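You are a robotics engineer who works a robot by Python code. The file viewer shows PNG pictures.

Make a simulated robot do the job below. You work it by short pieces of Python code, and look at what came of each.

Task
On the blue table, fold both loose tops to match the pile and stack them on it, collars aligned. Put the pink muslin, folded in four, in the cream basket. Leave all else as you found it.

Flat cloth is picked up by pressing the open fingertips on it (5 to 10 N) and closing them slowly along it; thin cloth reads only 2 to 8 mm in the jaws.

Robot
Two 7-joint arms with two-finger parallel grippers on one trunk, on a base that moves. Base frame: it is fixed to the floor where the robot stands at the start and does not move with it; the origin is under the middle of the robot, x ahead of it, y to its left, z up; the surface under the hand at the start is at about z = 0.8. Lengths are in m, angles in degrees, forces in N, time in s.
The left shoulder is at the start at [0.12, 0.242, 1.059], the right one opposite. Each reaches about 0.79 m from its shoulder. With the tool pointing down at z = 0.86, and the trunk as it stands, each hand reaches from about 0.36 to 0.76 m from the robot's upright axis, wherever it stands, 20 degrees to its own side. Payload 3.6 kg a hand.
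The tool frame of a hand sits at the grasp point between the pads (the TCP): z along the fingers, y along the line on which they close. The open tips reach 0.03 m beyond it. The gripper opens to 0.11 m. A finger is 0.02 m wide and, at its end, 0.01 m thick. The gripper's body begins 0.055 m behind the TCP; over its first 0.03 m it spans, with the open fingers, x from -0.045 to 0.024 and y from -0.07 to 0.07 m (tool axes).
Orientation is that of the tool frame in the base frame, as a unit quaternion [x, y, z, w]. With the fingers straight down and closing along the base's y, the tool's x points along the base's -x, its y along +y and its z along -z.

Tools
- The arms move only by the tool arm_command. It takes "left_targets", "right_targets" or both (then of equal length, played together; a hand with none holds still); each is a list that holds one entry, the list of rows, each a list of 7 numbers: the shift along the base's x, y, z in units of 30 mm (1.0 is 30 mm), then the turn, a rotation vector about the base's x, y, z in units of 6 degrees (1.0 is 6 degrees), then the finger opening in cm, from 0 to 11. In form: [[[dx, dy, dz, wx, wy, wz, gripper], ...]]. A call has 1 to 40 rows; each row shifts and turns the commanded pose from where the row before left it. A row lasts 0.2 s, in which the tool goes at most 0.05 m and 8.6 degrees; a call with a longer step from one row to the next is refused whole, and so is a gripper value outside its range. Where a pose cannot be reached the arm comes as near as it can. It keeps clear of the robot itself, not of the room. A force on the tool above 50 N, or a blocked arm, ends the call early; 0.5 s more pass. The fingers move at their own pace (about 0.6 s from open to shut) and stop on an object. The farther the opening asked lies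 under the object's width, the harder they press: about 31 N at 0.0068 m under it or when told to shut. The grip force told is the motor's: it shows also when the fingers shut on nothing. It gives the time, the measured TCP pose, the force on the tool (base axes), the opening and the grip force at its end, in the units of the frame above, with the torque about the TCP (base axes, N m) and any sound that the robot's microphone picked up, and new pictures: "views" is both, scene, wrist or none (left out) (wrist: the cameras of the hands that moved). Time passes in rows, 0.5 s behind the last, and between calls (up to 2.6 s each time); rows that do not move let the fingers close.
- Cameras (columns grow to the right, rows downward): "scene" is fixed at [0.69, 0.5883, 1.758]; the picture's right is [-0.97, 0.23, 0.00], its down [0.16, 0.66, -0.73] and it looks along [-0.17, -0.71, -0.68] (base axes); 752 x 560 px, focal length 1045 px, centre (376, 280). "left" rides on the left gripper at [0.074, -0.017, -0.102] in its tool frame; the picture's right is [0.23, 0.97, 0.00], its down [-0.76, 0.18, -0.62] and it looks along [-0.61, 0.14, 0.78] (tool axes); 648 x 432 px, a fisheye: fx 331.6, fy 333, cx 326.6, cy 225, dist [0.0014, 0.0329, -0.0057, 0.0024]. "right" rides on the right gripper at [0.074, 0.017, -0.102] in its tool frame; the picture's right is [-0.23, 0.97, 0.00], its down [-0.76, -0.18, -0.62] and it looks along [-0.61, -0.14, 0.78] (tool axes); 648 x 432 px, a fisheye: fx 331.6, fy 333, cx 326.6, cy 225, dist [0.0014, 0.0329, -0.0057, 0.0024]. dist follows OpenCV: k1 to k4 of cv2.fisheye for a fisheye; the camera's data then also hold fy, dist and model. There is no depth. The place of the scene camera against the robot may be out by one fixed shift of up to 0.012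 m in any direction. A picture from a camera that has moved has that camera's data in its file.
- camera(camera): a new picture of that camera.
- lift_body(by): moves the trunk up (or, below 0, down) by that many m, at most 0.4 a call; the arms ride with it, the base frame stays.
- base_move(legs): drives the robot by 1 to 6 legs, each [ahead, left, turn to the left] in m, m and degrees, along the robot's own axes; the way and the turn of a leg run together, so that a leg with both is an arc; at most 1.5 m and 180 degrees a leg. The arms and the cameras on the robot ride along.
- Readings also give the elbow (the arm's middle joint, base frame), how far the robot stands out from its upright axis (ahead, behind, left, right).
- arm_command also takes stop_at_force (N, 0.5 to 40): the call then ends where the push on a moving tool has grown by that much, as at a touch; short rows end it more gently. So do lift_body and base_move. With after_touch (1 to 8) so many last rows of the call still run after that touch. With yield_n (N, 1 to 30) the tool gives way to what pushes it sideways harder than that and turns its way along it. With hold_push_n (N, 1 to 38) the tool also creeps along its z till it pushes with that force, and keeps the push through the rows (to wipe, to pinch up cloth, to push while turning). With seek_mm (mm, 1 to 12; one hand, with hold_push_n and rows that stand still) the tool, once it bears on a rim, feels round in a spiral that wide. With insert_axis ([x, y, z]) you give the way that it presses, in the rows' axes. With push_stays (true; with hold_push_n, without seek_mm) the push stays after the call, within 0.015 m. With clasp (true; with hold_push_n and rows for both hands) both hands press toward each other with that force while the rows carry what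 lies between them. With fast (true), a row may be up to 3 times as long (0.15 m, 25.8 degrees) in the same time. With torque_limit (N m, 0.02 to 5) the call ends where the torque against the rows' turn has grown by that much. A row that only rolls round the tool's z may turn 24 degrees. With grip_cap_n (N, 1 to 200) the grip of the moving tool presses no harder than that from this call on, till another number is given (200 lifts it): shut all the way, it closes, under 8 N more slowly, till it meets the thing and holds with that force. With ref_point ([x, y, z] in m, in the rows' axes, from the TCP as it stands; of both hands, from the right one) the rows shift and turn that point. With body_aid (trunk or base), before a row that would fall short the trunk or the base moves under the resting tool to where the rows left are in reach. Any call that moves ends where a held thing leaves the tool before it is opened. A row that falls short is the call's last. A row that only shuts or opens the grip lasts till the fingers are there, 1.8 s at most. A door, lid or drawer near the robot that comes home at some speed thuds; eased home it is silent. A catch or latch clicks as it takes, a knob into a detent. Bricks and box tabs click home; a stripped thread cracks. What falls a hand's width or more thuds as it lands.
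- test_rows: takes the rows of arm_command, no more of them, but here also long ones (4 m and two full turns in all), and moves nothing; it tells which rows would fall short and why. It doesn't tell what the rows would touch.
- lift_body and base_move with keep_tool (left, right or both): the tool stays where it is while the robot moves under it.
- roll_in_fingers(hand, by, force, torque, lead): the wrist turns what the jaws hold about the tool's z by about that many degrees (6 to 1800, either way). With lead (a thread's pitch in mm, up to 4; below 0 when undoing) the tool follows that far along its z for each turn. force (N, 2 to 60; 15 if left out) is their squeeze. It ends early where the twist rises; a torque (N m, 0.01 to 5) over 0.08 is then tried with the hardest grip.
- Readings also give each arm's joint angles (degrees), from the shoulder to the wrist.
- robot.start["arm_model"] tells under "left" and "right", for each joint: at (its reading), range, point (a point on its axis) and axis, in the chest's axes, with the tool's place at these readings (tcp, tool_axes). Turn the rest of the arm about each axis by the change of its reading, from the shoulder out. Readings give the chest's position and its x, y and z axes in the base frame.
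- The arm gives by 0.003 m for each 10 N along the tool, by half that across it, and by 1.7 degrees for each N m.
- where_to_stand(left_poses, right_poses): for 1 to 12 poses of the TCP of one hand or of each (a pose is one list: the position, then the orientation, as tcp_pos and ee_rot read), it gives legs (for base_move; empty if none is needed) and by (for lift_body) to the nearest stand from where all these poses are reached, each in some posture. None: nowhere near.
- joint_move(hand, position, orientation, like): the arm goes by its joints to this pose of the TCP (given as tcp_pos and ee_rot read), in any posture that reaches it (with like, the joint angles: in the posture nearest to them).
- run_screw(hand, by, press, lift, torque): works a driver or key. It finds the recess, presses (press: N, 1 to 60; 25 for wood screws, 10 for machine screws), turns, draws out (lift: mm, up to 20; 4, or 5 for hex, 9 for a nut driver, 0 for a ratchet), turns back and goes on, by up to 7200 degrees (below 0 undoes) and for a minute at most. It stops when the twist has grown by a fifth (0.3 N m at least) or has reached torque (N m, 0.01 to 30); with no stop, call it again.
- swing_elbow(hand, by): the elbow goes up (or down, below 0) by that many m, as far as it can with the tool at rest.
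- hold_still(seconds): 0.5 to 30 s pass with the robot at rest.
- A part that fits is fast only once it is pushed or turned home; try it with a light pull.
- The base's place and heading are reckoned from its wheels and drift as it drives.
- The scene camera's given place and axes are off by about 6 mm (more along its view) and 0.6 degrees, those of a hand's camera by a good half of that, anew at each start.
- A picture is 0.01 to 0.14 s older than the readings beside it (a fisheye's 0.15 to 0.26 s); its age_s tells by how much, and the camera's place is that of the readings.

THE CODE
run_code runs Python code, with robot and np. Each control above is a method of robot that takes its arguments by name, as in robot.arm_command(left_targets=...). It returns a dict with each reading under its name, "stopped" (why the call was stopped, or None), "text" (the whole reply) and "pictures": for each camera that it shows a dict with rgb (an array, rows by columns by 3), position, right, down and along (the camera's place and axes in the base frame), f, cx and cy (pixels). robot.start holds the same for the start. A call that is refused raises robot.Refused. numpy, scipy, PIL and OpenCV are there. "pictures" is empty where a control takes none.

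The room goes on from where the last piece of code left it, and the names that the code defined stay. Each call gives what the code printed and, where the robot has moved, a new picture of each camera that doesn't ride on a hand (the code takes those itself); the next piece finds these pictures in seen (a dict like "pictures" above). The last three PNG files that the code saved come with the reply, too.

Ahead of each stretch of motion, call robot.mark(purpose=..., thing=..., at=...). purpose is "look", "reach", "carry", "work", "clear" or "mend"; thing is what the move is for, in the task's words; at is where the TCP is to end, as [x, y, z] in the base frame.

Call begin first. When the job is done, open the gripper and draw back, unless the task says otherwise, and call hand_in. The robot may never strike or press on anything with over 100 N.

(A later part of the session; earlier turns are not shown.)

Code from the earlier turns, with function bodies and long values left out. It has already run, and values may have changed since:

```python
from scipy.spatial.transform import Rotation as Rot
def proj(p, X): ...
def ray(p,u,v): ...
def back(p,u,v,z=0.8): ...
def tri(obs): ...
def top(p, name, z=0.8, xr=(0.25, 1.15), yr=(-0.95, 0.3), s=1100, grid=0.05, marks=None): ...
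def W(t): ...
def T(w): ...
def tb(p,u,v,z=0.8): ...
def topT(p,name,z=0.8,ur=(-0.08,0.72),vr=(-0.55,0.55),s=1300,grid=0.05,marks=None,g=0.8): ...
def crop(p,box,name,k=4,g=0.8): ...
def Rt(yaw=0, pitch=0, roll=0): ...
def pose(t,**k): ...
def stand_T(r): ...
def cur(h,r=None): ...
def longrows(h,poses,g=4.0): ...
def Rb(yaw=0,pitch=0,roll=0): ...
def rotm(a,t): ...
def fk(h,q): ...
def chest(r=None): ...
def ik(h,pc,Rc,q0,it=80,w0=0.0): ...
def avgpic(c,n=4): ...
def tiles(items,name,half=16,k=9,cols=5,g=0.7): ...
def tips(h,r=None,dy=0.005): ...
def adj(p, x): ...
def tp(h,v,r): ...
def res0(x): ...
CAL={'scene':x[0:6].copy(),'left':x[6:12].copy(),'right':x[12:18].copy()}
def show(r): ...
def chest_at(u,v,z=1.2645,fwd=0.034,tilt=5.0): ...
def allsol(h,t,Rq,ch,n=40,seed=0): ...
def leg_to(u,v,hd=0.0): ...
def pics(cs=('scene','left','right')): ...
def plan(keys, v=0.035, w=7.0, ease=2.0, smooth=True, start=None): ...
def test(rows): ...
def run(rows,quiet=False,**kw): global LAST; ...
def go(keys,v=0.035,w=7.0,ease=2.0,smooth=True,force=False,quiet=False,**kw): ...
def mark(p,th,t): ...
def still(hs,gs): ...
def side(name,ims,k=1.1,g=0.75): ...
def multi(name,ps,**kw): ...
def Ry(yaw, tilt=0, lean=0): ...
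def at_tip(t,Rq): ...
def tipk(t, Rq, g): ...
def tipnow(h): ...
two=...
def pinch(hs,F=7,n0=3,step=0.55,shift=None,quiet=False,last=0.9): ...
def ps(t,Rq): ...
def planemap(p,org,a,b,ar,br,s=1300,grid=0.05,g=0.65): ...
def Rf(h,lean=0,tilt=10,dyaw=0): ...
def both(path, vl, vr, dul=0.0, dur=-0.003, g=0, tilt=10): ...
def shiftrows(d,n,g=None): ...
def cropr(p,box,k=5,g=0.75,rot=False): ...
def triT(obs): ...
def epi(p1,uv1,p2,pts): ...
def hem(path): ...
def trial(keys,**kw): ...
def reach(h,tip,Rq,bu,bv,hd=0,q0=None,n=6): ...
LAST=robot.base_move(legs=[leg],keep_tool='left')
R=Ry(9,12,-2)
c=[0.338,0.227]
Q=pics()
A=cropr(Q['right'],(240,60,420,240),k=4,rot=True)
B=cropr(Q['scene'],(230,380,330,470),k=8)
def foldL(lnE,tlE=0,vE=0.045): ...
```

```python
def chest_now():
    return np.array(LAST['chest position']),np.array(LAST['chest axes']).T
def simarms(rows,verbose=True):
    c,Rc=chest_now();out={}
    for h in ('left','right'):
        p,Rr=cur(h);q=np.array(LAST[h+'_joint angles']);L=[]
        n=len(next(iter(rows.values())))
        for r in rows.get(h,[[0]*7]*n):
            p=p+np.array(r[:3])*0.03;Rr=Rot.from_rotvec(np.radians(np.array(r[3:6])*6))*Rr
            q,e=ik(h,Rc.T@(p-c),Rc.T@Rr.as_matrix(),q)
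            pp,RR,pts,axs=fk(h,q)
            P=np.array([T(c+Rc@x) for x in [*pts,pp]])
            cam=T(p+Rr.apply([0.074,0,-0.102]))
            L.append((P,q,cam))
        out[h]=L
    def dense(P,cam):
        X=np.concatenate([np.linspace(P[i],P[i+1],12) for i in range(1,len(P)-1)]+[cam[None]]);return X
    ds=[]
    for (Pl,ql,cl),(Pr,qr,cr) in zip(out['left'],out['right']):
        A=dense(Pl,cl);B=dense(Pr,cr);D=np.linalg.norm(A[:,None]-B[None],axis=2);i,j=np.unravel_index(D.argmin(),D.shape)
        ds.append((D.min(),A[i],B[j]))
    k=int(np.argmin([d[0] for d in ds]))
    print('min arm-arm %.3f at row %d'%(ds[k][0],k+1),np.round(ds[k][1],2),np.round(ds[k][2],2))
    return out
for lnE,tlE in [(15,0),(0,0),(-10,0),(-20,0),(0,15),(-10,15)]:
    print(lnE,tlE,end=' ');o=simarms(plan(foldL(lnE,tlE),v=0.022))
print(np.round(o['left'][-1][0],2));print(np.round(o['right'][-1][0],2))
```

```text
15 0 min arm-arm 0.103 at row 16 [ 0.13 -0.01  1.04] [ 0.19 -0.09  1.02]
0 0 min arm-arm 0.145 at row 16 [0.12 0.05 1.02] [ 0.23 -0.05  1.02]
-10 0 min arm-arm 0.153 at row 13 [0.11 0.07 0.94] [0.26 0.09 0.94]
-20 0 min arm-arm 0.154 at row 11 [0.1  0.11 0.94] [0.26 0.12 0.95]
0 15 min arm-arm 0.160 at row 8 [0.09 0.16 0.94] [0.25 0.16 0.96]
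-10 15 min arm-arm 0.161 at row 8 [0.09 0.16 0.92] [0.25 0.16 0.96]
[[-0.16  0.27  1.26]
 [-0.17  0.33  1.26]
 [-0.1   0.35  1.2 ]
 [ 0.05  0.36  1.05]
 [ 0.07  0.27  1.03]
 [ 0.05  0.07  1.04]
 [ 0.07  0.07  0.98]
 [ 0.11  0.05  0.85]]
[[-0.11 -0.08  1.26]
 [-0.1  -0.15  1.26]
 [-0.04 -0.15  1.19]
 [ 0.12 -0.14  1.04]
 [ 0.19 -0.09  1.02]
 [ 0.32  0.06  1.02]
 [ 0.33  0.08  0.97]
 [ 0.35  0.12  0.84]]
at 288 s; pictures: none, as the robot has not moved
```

```python
mark('work','yellow top: fold left side',[0.116,0.05,0.856])
go(foldL(0,10,vE=0.05),v=0.022)
Q=pics()
multi('a.png',[Q['scene'],Q['left'],Q['right']],z=0.808,ur=(-0.03,0.45),vr=(-0.13,0.26),s=1300)
side('c.png',[Q['left'],Q['right']])
```

```text
test 16 rows (x1): every row is in reach
left T [0.111  0.0489 0.8553] zax [ 0.17  0.03 -0.99] yax [-0.17  0.99 -0.  ] w 0.002 gf 14.7 F [-0.2  0.5 -0.2] q [58.2, -1.8, -99.8, 97.4, 78.2, -109.7, 140.0] elb [0.08 0.33 1.07]
right T [0.3517 0.1228 0.8408] zax [ 0.15  0.34 -0.93] yax [-0.21  0.93  0.31] w 0.0026 gf 18.6 F [ 0.2 -0.7  1. ] q [44.5, 9.7, -48.7, 68.9, 65.9, -84.2, 60.3] elb [ 0.12 -0.14  1.04]
base [-0.1911  0.0857] 8.8 chest [-0.1534  0.0905  1.2642] 5.0 out [0.57, 0.32, 0.3, 0.35] t 291.3 stopped None
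  > left joints allow a turn about the tool's z of: [310.0, -50.0]
  > right joints allow a turn about the tool's z of: [120.0, -240.0]
at 291 s; pictures: scene, a.png, c.png
```

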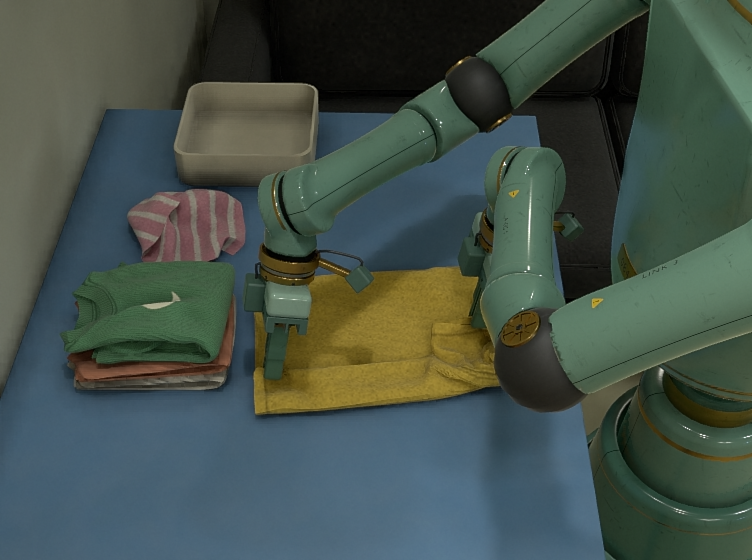

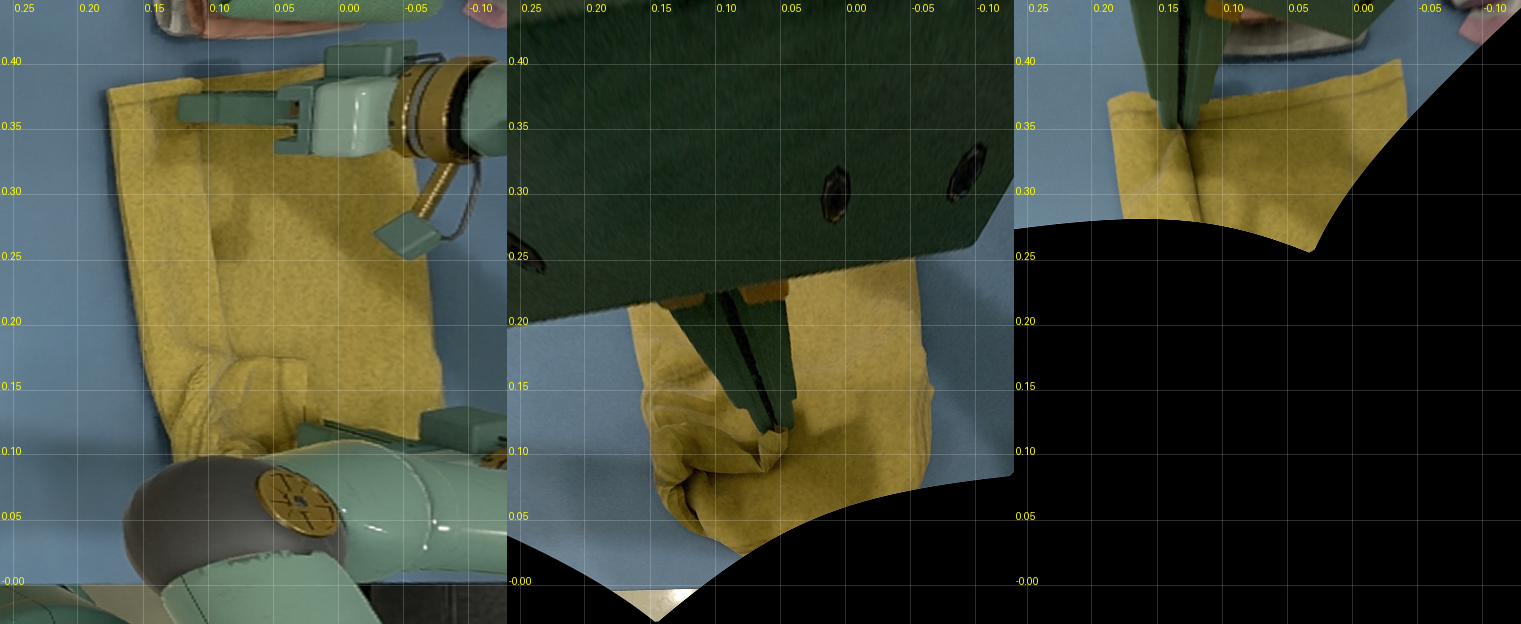

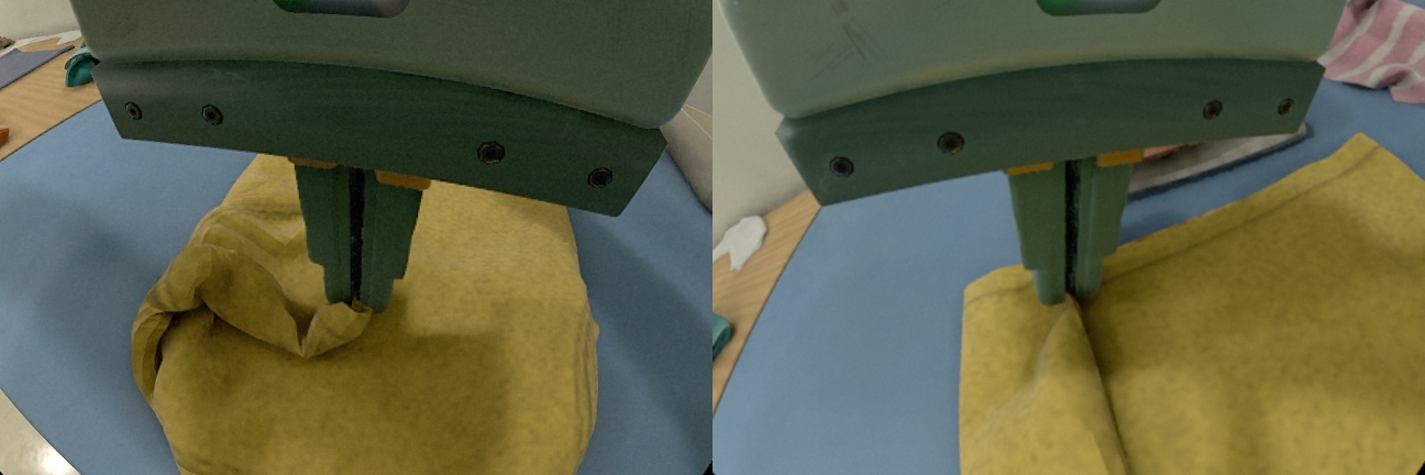

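```python
mark('work','yellow top: fold left side',[0.108,0.02,0.85])
keys={'left':[tipk([0.107,0.018,0.822],Ry(8,10,-3),0)],'right':[tipk([0.357,0.128,0.813],Ry(9,12,22),0)]}
o=simarms(plan(keys,v=0.012))
go(keys,v=0.012,quiet=True)
Q=pics()
multi('a.png',[Q['scene'],Q['left'],Q['right']],z=0.808,ur=(-0.03,0.45),vr=(-0.13,0.26),s=1300)
side('c.png',[Q['left'],Q['right']])
```

```text
min arm-arm 0.167 at row 1 [0.1  0.05 0.89] [0.27 0.08 0.92]
test 5 rows (x1): every row is in reach
at 293 s; pictures: scene, a.png, c.png
```

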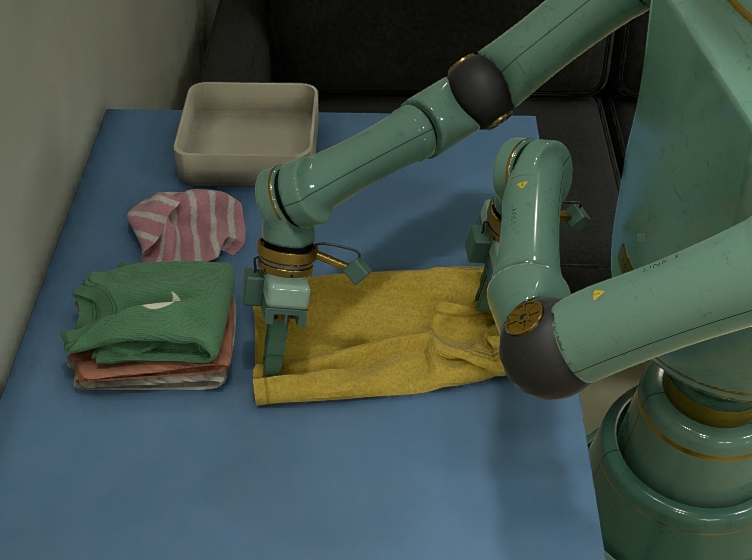

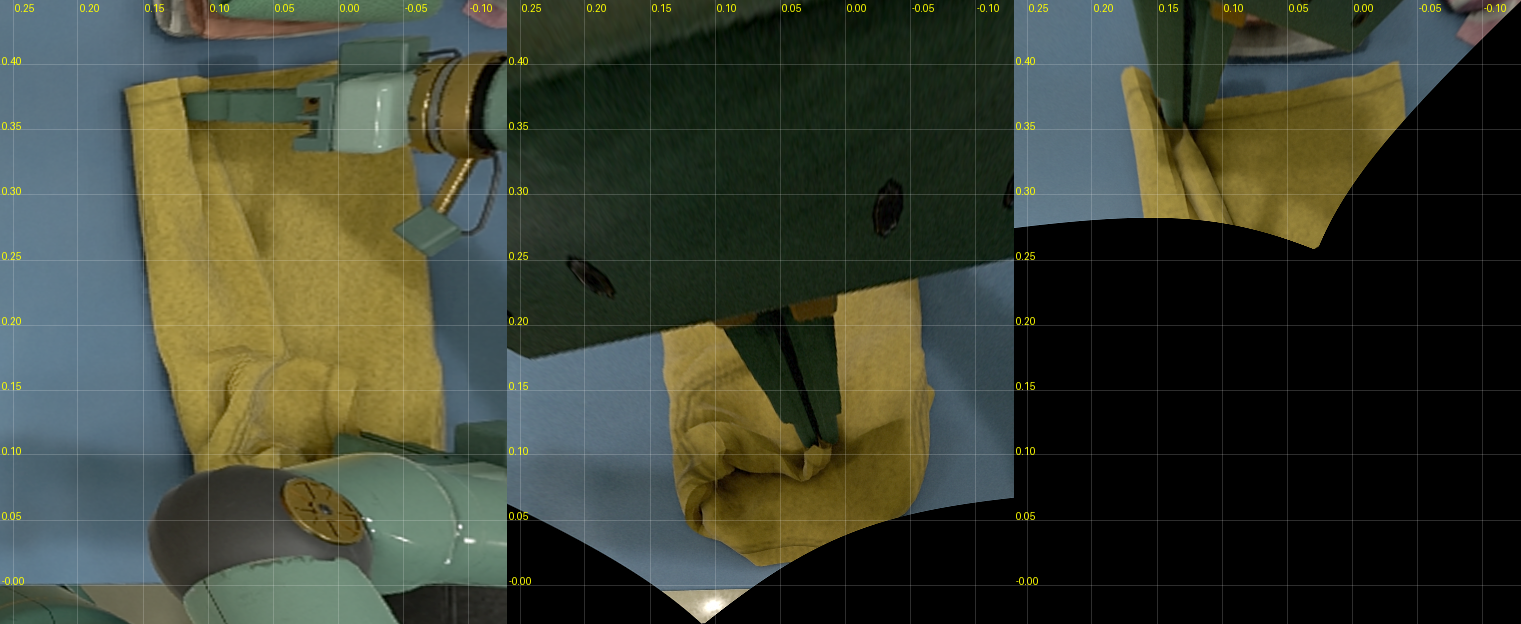

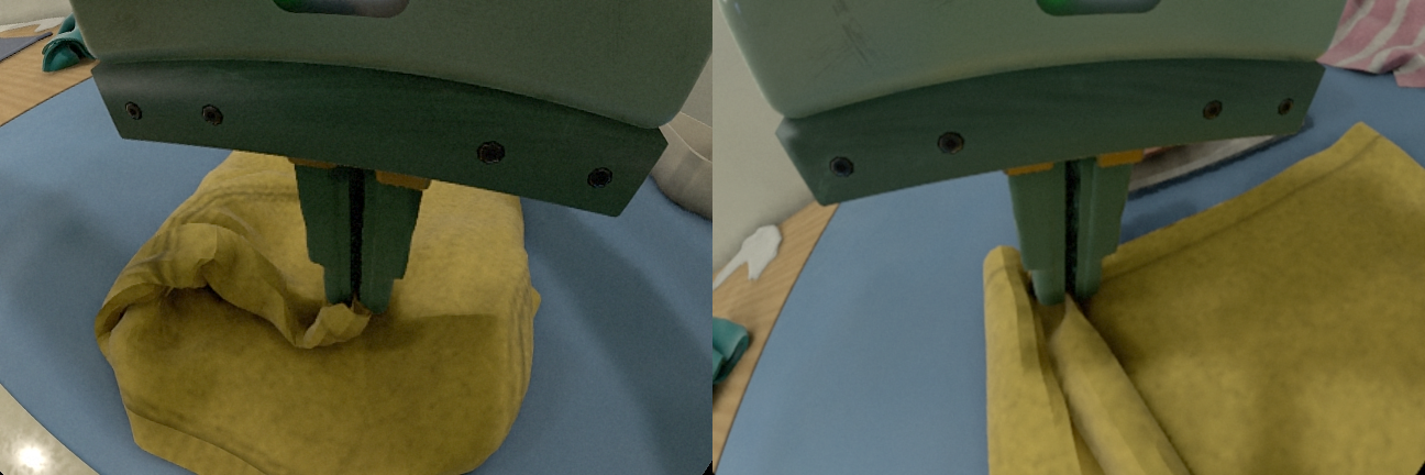

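```python
mark('work','yellow top: fold left side',[0.135,0.02,0.85])
keys={'left':[tipk([0.138,0.018,0.822],Ry(16,12,-3),0)],'right':[tipk([0.359,0.106,0.816],Ry(9,12,22),0)]}
o=simarms(plan(keys,v=0.012))
go(keys,v=0.012,quiet=True)
Q=pics()
multi('a.png',[Q['scene'],Q['left'],Q['right']],z=0.808,ur=(-0.03,0.45),vr=(-0.13,0.26),s=1300)
side('c.png',[Q['left'],Q['right']])
```

```text
min arm-arm 0.152 at row 5 [0.12 0.02 0.89] [0.27 0.04 0.92]
test 5 rows (x1): every row is in reach
at 295 s; pictures: scene, a.png, c.png
```

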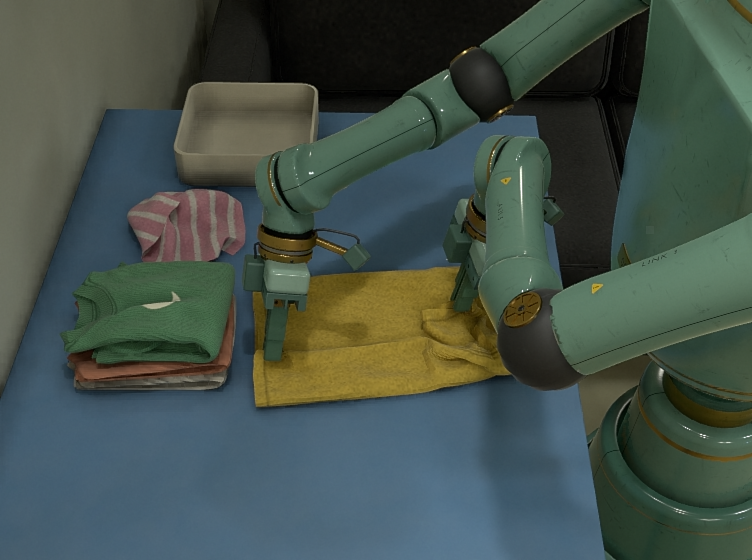

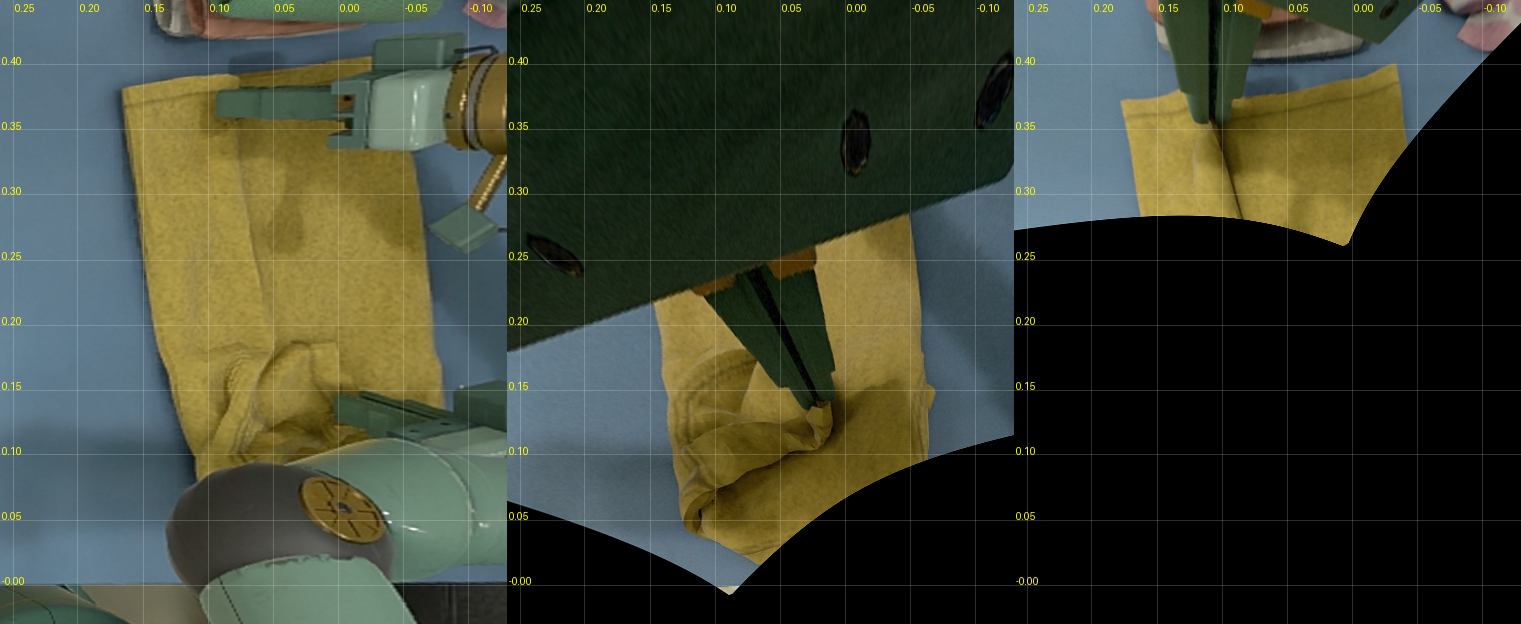

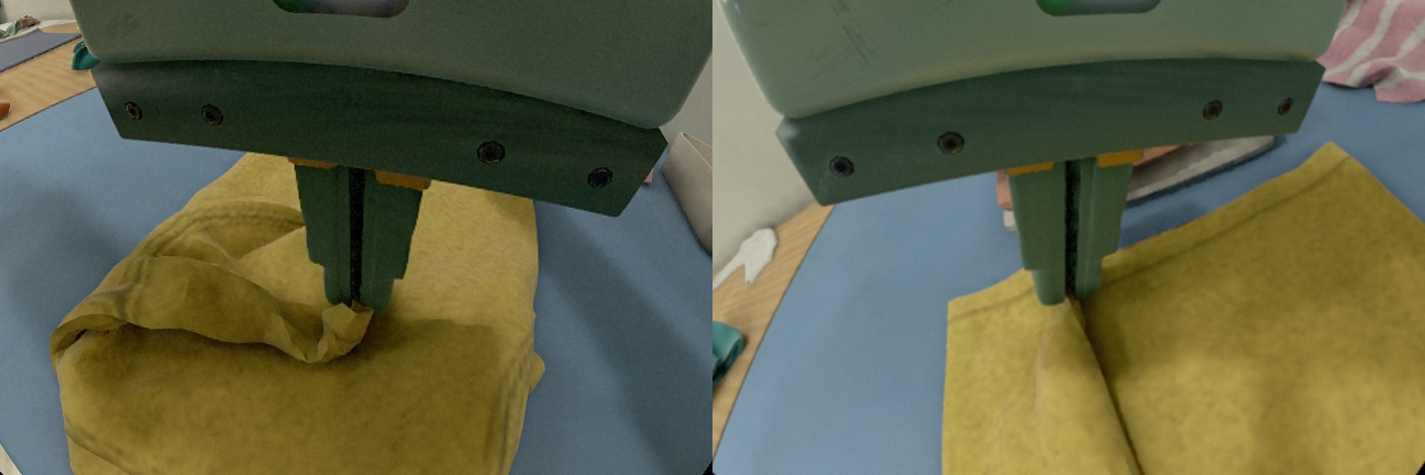

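```python
mark('clear','yellow top: left side folded',[0.13,0.0,0.91])
keys={'left':[tipk([0.139,0.012,0.826],Ry(16,12,-3),2.0),tipk([0.138,0.006,0.845],Ry(15,12,-3),2.4),tipk([0.125,0.005,0.885],Ry(14,8,0),2.8)],
      'right':[tipk([0.360,0.100,0.820],Ry(9,12,22),2.0),tipk([0.361,0.092,0.84],Ry(10,12,18),2.4),tipk([0.365,0.07,0.89],Ry(14,10,4),2.8)]}
go(keys,v=[0.004,0.016,0.03],quiet=True)
mark('reach','yellow top: right edge',[0.12,-0.07,0.915])
leg=leg_to(-0.187,0.04,2.0);print(leg)
LAST=robot.base_move(legs=[leg]);show(LAST)
Q=pics()
multi('a.png',[Q['scene'],Q['left'],Q['right']],z=0.805,ur=(-0.03,0.45),vr=(-0.16,0.22),s=1350)
side('c.png',[Q['left'],Q['right']])
```

```text
test 8 rows (x1): every row is in reach
[-0.00018322801193550918, -0.04593197381606194, -6.800000000000001]
left T [ 0.1137 -0.0767  0.9144] zax [ 0.14  0.02 -0.99] yax [-0.13  0.99 -0.  ] w 0.0273 gf 0.0 F [-0.4  0.6  0.3] q [63.1, -10.5, -94.1, 92.8, 91.0, -118.4, 148.6] elb [0.12 0.21 1.1 ]
right T [ 0.3582 -0.0432  0.9194] zax [ 0.17  0.09 -0.98] yax [-0.13  0.99  0.07] w 0.0273 gf 0.1 F [ 0.1 -0.5  0.6] q [52.8, 16.6, -52.4, 81.2, 78.1, -111.0, 76.0] elb [ 0.12 -0.26  1.07]
base [-0.1851  0.0407] 1.7 chest [-0.1488  0.0425  1.2634] 5.0 out [0.57, 0.32, 0.3, 0.39] t 298.4 stopped None
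at 298 s; pictures: scene, a.png, c.png
```

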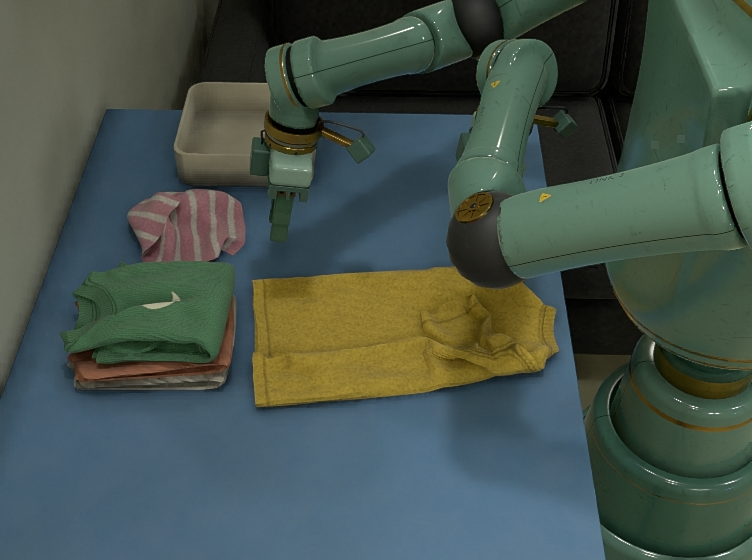

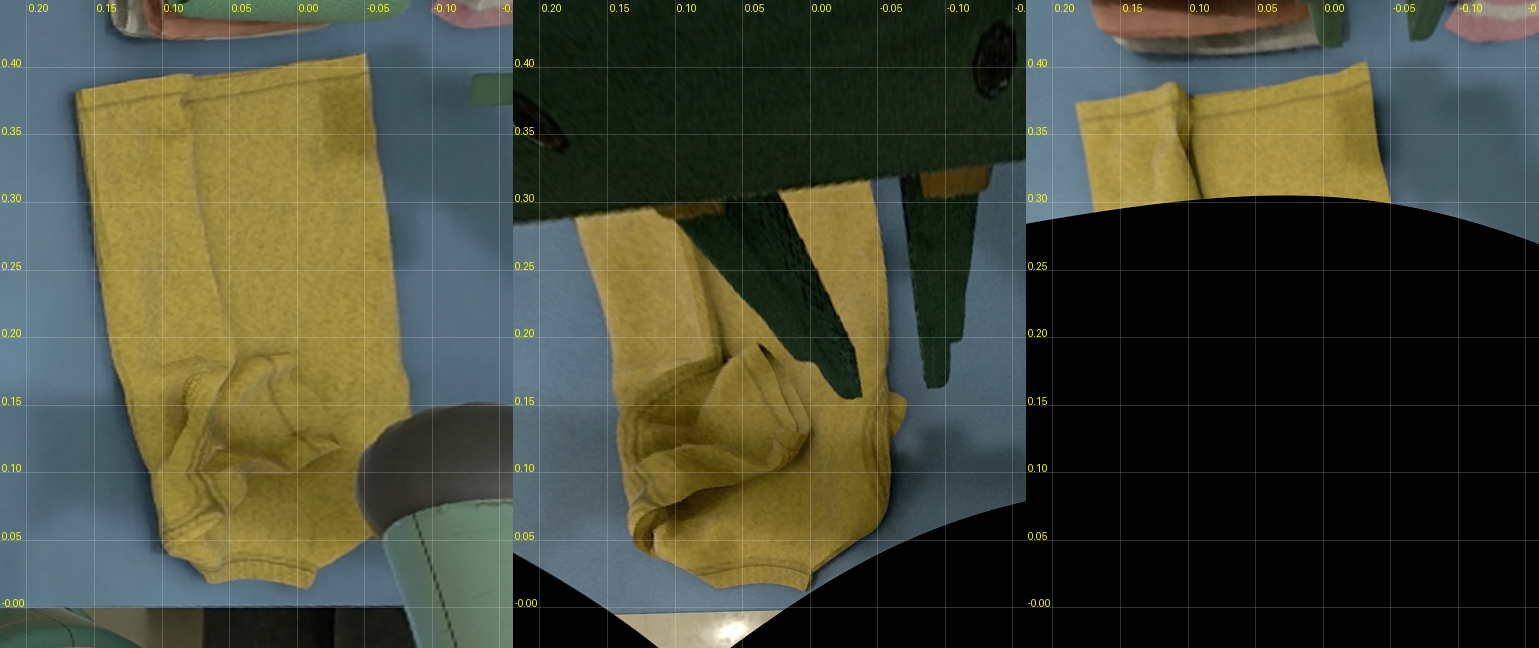

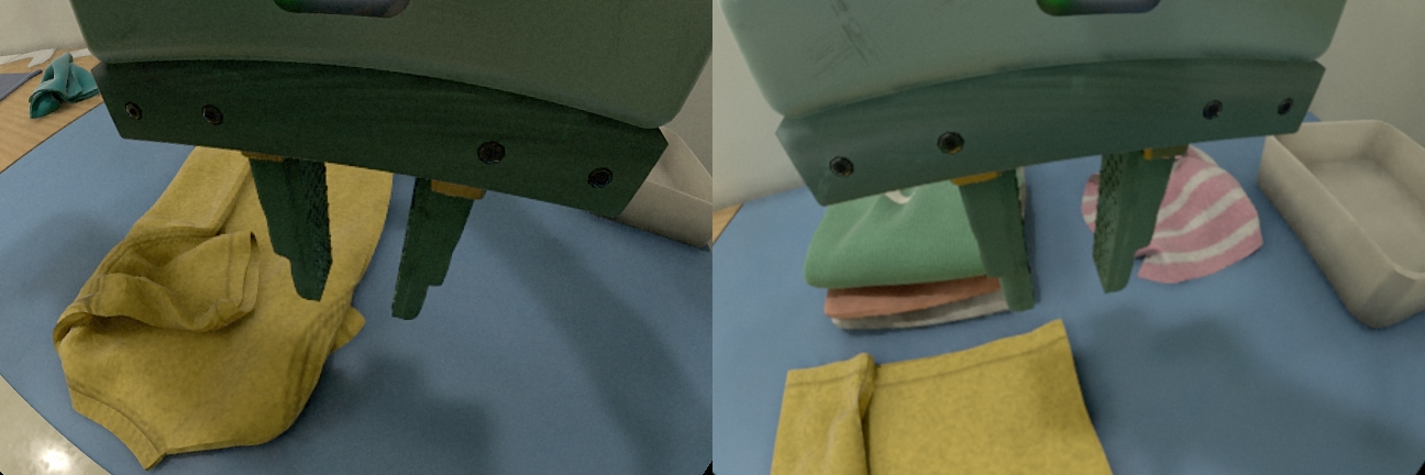

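```python
pl=adj(avgpic('left'),CAL['left'])
A=cropr(pl,(290,10,470,230),k=5,rot=True,g=0.7);A.save('a.png')
ps=adj(avgpic('scene'),CAL['scene'])
cropr(ps,(380,240,570,410),k=6).save('b.png')
```

```text
at 298 s; pictures: a.png, b.png
```

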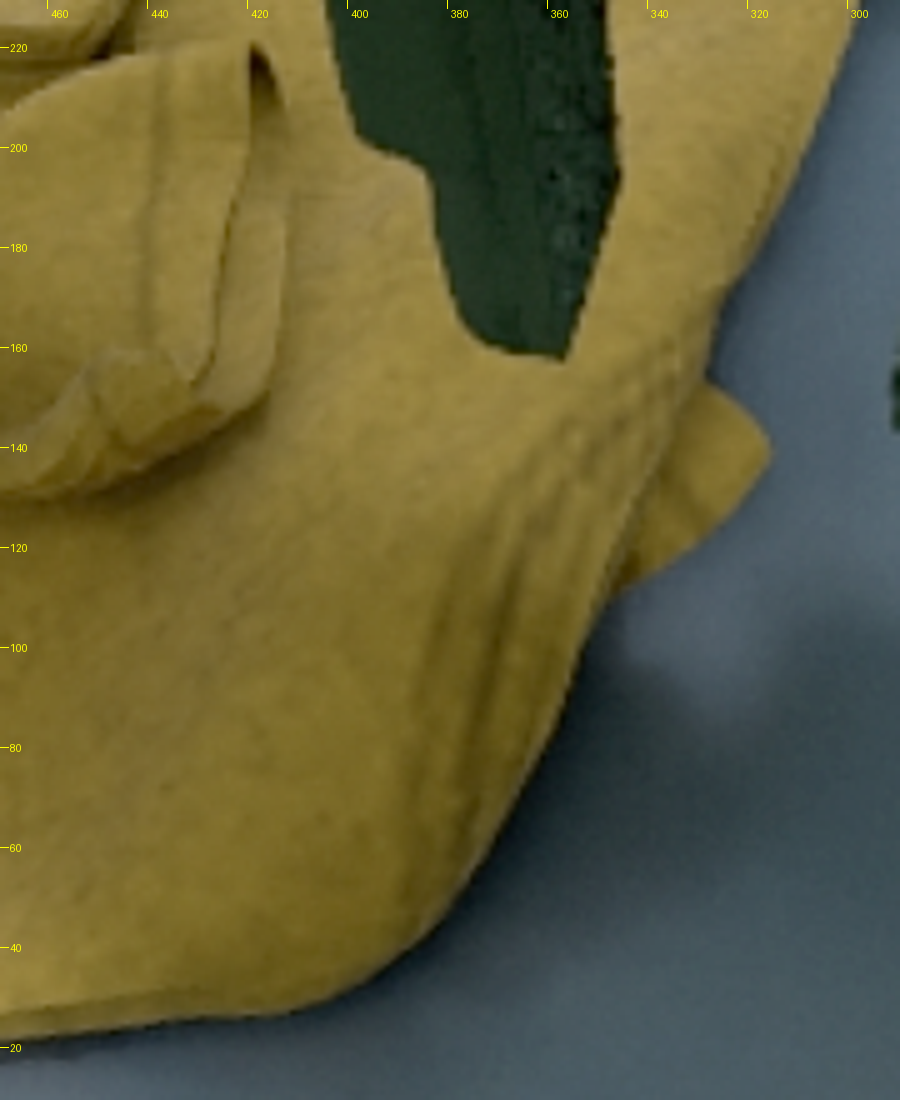

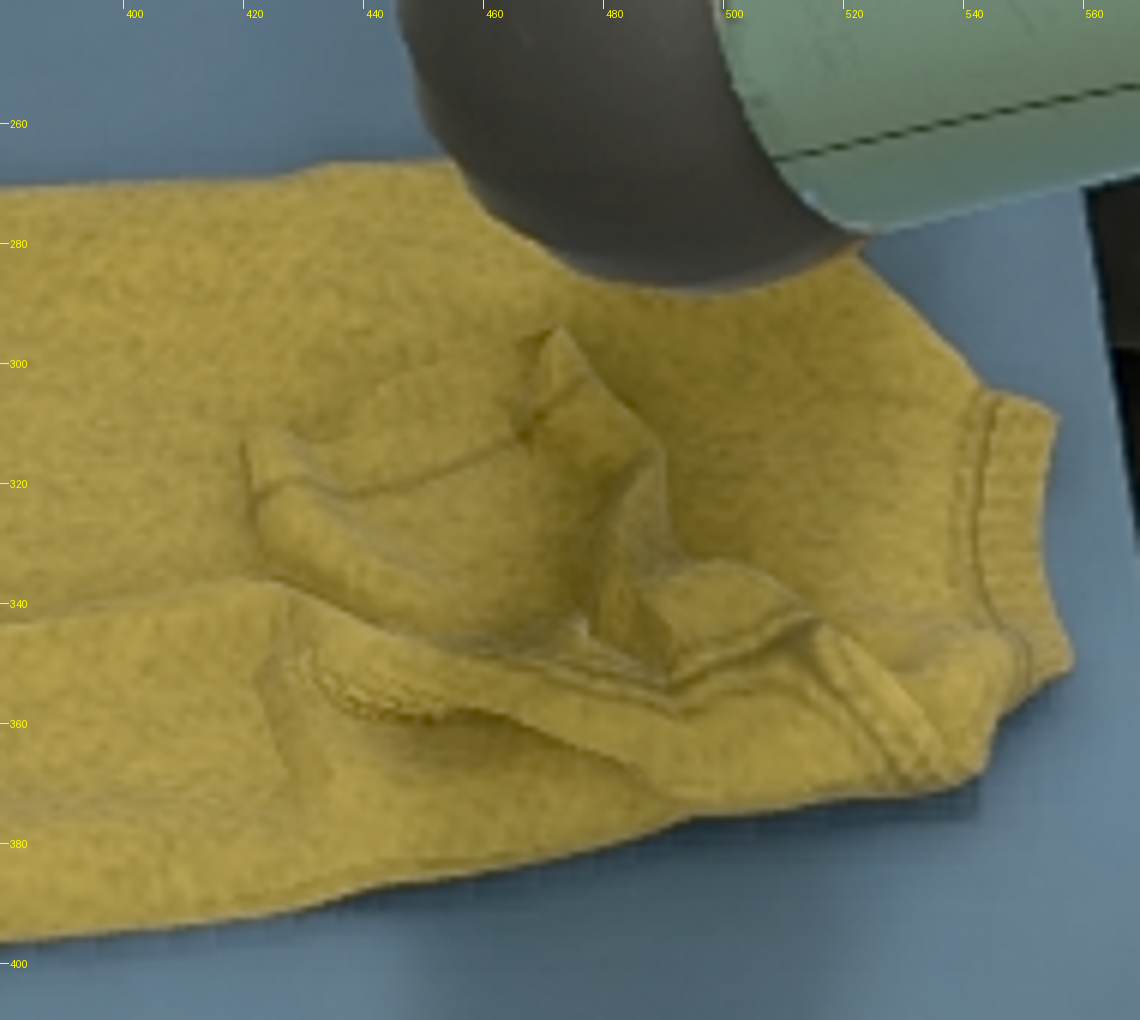

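```python
for px in [(315,139),(346,110),(328,153),(337,137),(329,123)]:
    print(px,tb(pl,*px,0.803))
for px in [(339,134),(350,106),(365,75)]:
    print('edge',px,tb(pl,*px,0.812),tb(pl,*px,0.82))
pr=Q['right'];cropr(pr,(270,0,470,200),k=5,rot=True).save('a.png')
print(tb(pr,331,141,0.803),tb(pr,331,141,0.812),tb(pr,320,100,0.803),tb(pr,320,100,0.81))
print(triT([(pr,331,141),(Q['scene'],253.5,279.5)]))
```

```text
(315, 139) [ 0.1535 -0.0717  0.803 ]
(346, 110) [ 0.1242 -0.0601  0.803 ]
(328, 153) [ 0.1615 -0.059   0.803 ]
(337, 137) [ 0.1464 -0.0579  0.803 ]
(329, 123) [ 0.1378 -0.0671  0.803 ]
edge (339, 134) [ 0.1385 -0.0594  0.812 ] [ 0.134  -0.0612  0.82  ]
edge (350, 106) [ 0.1165 -0.0607  0.812 ] [ 0.1129 -0.0624  0.82  ]
edge (365, 75) [ 0.0935 -0.0604  0.812 ] [ 0.0909 -0.0621  0.82  ]
[ 0.4048 -0.0319  0.803 ] [ 0.3987 -0.0325  0.812 ] [ 0.37   -0.0366  0.803 ] [ 0.3664 -0.0369  0.81  ]
(array([ 0.4013, -0.0344,  0.8168]), [array([-1.7,  7.3]), array([3.1, 2.5])])
at 298 s; pictures: a.png
```

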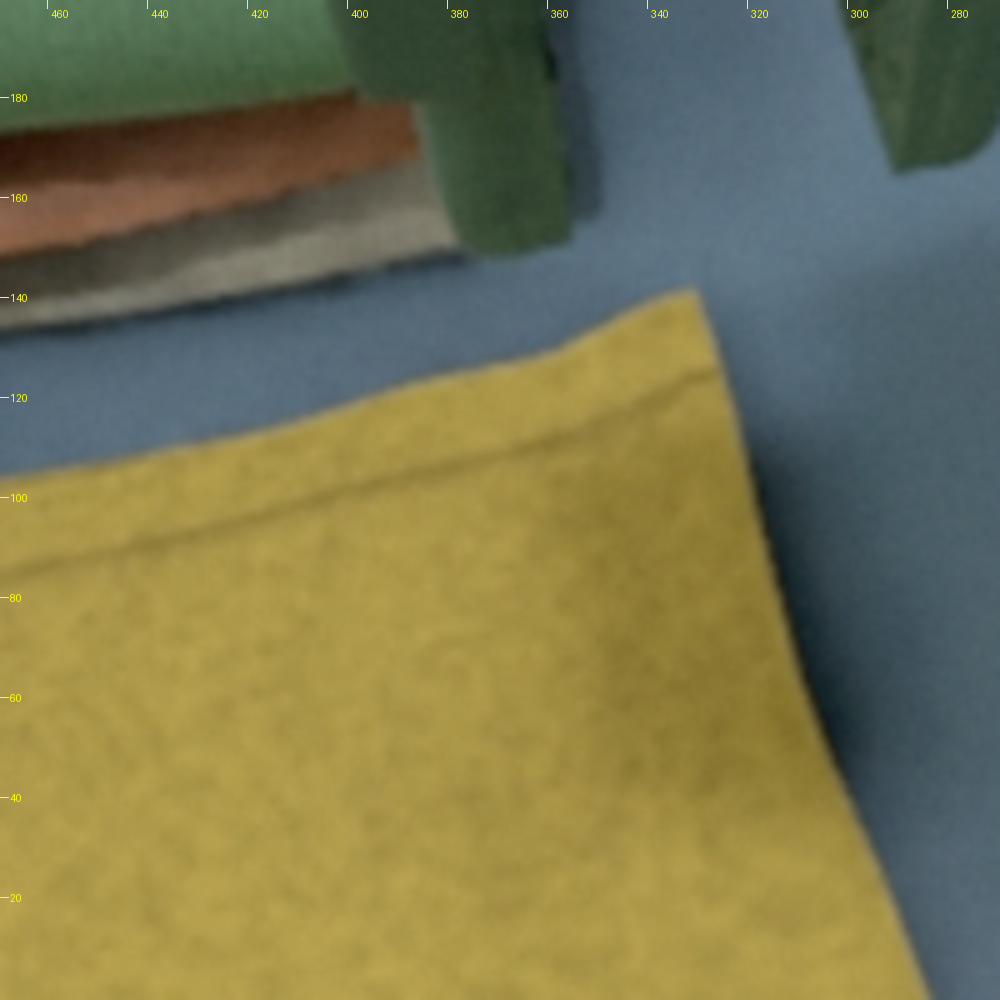

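```python
mark('reach','yellow top: right sleeve end and hem corner',[0.147,-0.066,0.831])
RL=Ry(-5,8,8);RR=Ry(8,10,4)
keys={'left':[tipk([0.14,-0.083,0.835],RL,2.1),tipk([0.146,-0.080,0.813],RL,2.1),tipk([0.147,-0.0655,0.809],RL,2.1)],
      'right':[tipk([0.371,-0.031,0.84],RR,2.5),tipk([0.372,-0.029,0.818],RR,2.5),tipk([0.372,-0.0275,0.81],RR,2.5)]}
o=simarms(plan(keys,v=[0.03,0.015,0.008]))
go(keys,v=[0.03,0.015,0.008])
Q=pics();A=cropr(Q['left'],(240,60,420,240),k=4,rot=True);B=cropr(Q['right'],(240,60,420,240),k=4,rot=True);two('a.png',A,B)
```

```text
min arm-arm 0.105 at row 5 [ 0.11 -0.11  1.03] [ 0.17 -0.19  1.04]
test 8 rows (x1): every row is in reach
left T [ 0.142  -0.07    0.8383] zax [ 0.15  0.13 -0.98] yax [0.07 0.99 0.14] w 0.0212 gf 0.1 F [-0.3  0.1  0.2] q [57.3, -13.6, -98.0, 75.0, 81.5, -110.5, 123.4] elb [0.1  0.19 1.08]
right T [ 0.3669 -0.0307  0.8399] zax [ 0.16  0.09 -0.98] yax [-0.15  0.99  0.07] w 0.0244 gf 0.1 F [ 0.3 -0.5  0.5] q [49.9, 10.9, -54.8, 65.7, 66.4, -94.0, 62.6] elb [ 0.11 -0.23  1.05]
base [-0.1851  0.0407] 1.7 chest [-0.1489  0.042   1.2634] 5.0 out [0.58, 0.32, 0.31, 0.36] t 300.3 stopped None
  > left joints allow a turn about the tool's z of: [290.0, -50.0]
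  > right joints allow a turn about the tool's z of: [70.0, -240.0]
at 300 s; pictures: scene, a.png
```

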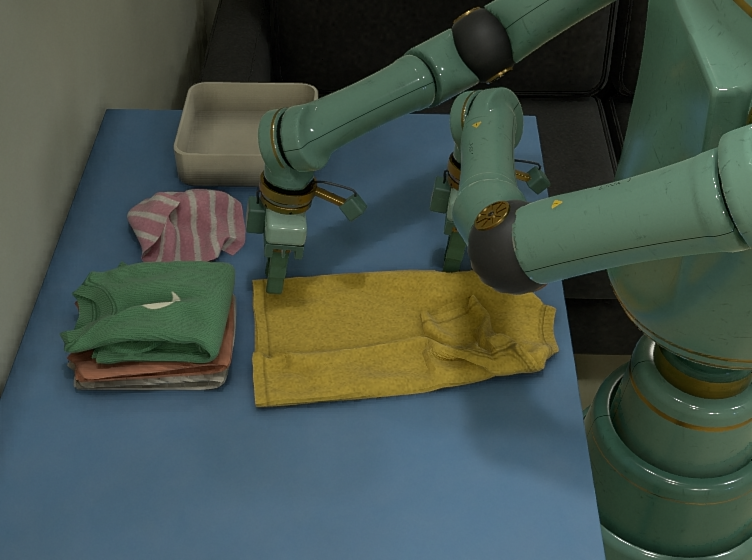

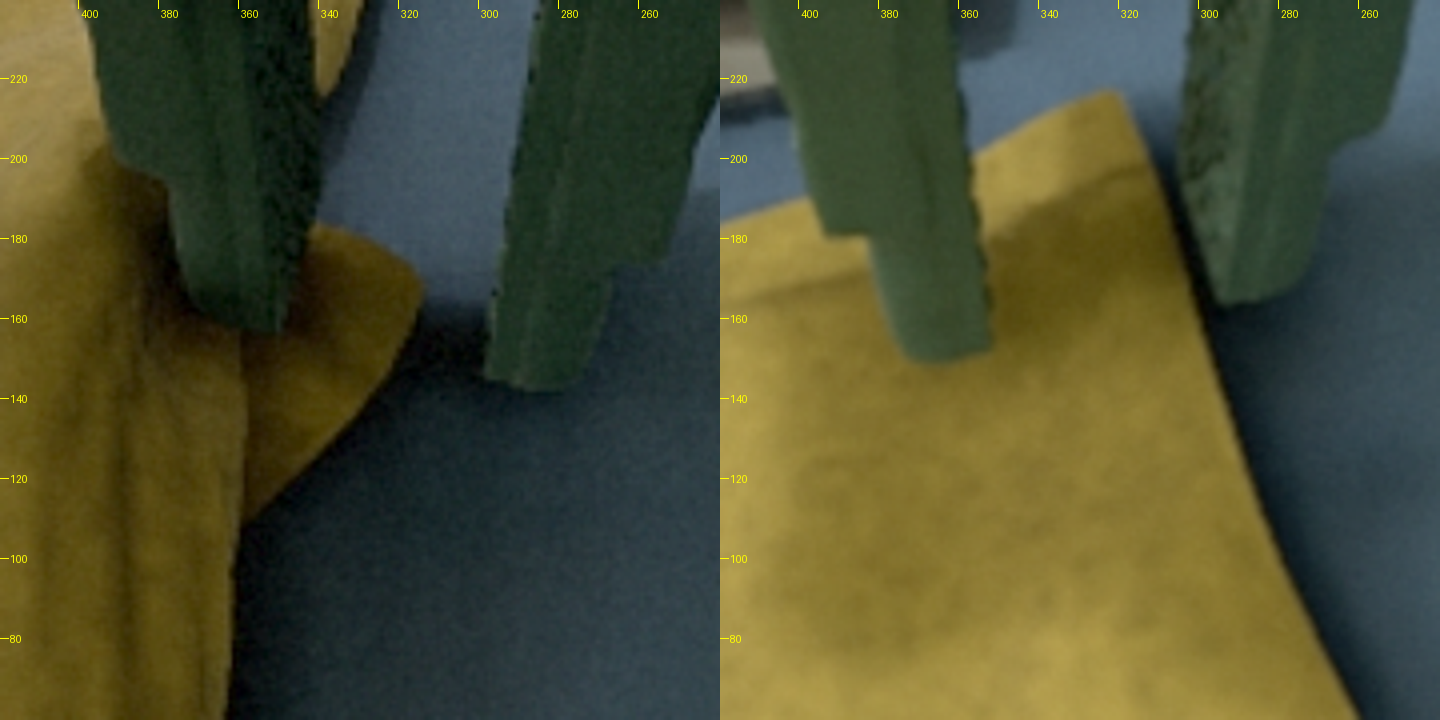

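```python
r=pinch(['left','right'],F=7,n0=4)
Q=pics();A=cropr(Q['left'],(240,60,420,240),k=4,rot=True);B=cropr(Q['right'],(240,60,420,240),k=4,rot=True);two('a.png',A,B)
```

```text
left T [ 0.1434 -0.0686  0.8299] zax [ 0.15  0.13 -0.98] yax [0.07 0.99 0.14] w 0.002 gf 22.2 F [-0.5  1.5  8.3] q [56.4, -13.8, -98.2, 73.0, 80.0, -109.0, 121.6] elb [0.1  0.19 1.07]
right T [ 0.3692 -0.028   0.83  ] zax [ 0.17  0.1  -0.98] yax [-0.15  0.99  0.07] w 0.0026 gf 19.9 F [-0.6  0.4  7.2] q [49.9, 9.8, -54.9, 62.5, 65.1, -90.9, 60.1] elb [ 0.11 -0.22  1.05]
base [-0.1851  0.0407] 1.7 chest [-0.1499  0.0425  1.2635] 5.0 out [0.59, 0.32, 0.31, 0.35] t 307.7 stopped None
  > left joints allow a turn about the tool's z of: [290.0, -50.0]
  > right joints allow a turn about the tool's z of: [70.0, -230.0]
at 308 s; pictures: scene, a.png
```

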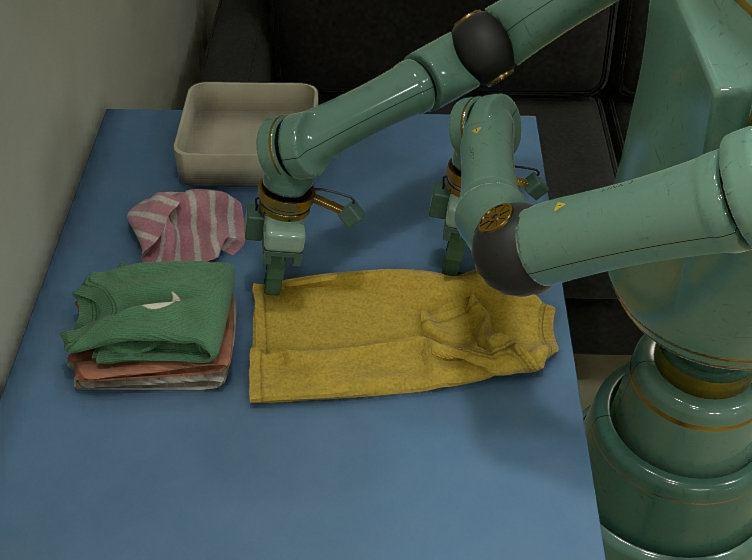

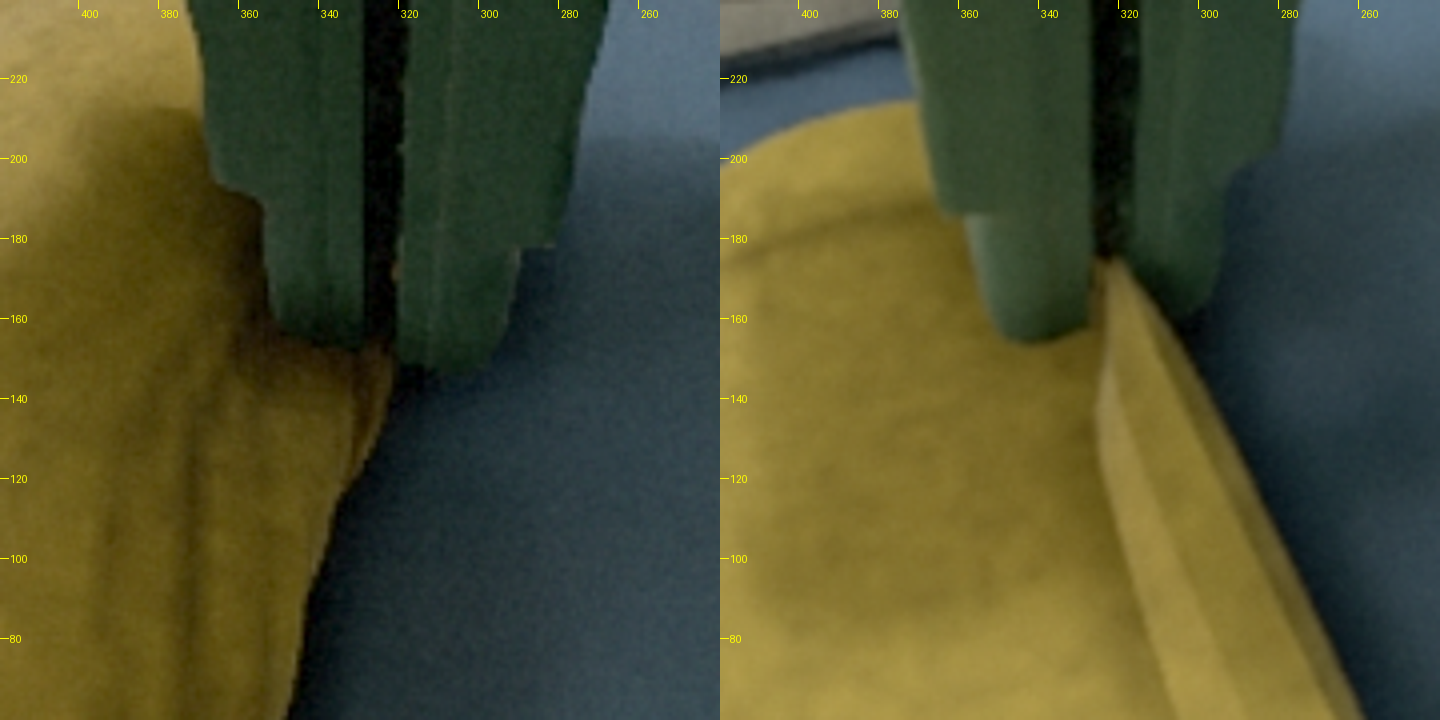

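```python
mark('work','yellow top: draw out right sleeve',[0.12,-0.11,0.86])
keys={'left':[tipk([0.144,-0.072,0.812],Ry(-5,8,4),0),tipk([0.132,-0.098,0.826],Ry(-8,8,-4),0),tipk([0.118,-0.118,0.835],Ry(-10,8,-9),0)]}
o=simarms(plan(keys,v=0.015))
go(keys,v=0.015)
Q=pics()
multi('a.png',[Q['scene'],Q['left']],z=0.81,ur=(-0.03,0.45),vr=(-0.18,0.2),s=1800)
side('c.png',[Q['left'],Q['right']])
```

```text
min arm-arm 0.111 at row 1 [ 0.11 -0.09  1.02] [ 0.17 -0.19  1.03]
test 7 rows (x1): every row is in reach
left T [ 0.1155 -0.1117  0.862 ] zax [ 0.11 -0.18 -0.98] yax [ 0.19  0.97 -0.16] w 0.002 gf 22.9 F [-0.2  0.6  0.3] q [54.9, -9.4, -94.0, 85.7, 72.3, -96.2, 114.2] elb [0.1  0.21 1.07]
right T [ 0.3693 -0.0281  0.83  ] zax [ 0.17  0.1  -0.98] yax [-0.15  0.99  0.07] w 0.0026 gf 19.1 F [-0.9  0.6  7.3] q [49.9, 9.8, -54.9, 62.5, 65.2, -91.0, 60.1] elb [ 0.11 -0.22  1.05]
base [-0.1851  0.0407] 1.7 chest [-0.1494  0.0422  1.2634] 5.0 out [0.59, 0.32, 0.3, 0.35] t 309.5 stopped None
  > left joints allow a turn about the tool's z of: [210.0, -60.0]
at 310 s; pictures: scene, a.png, c.png
```

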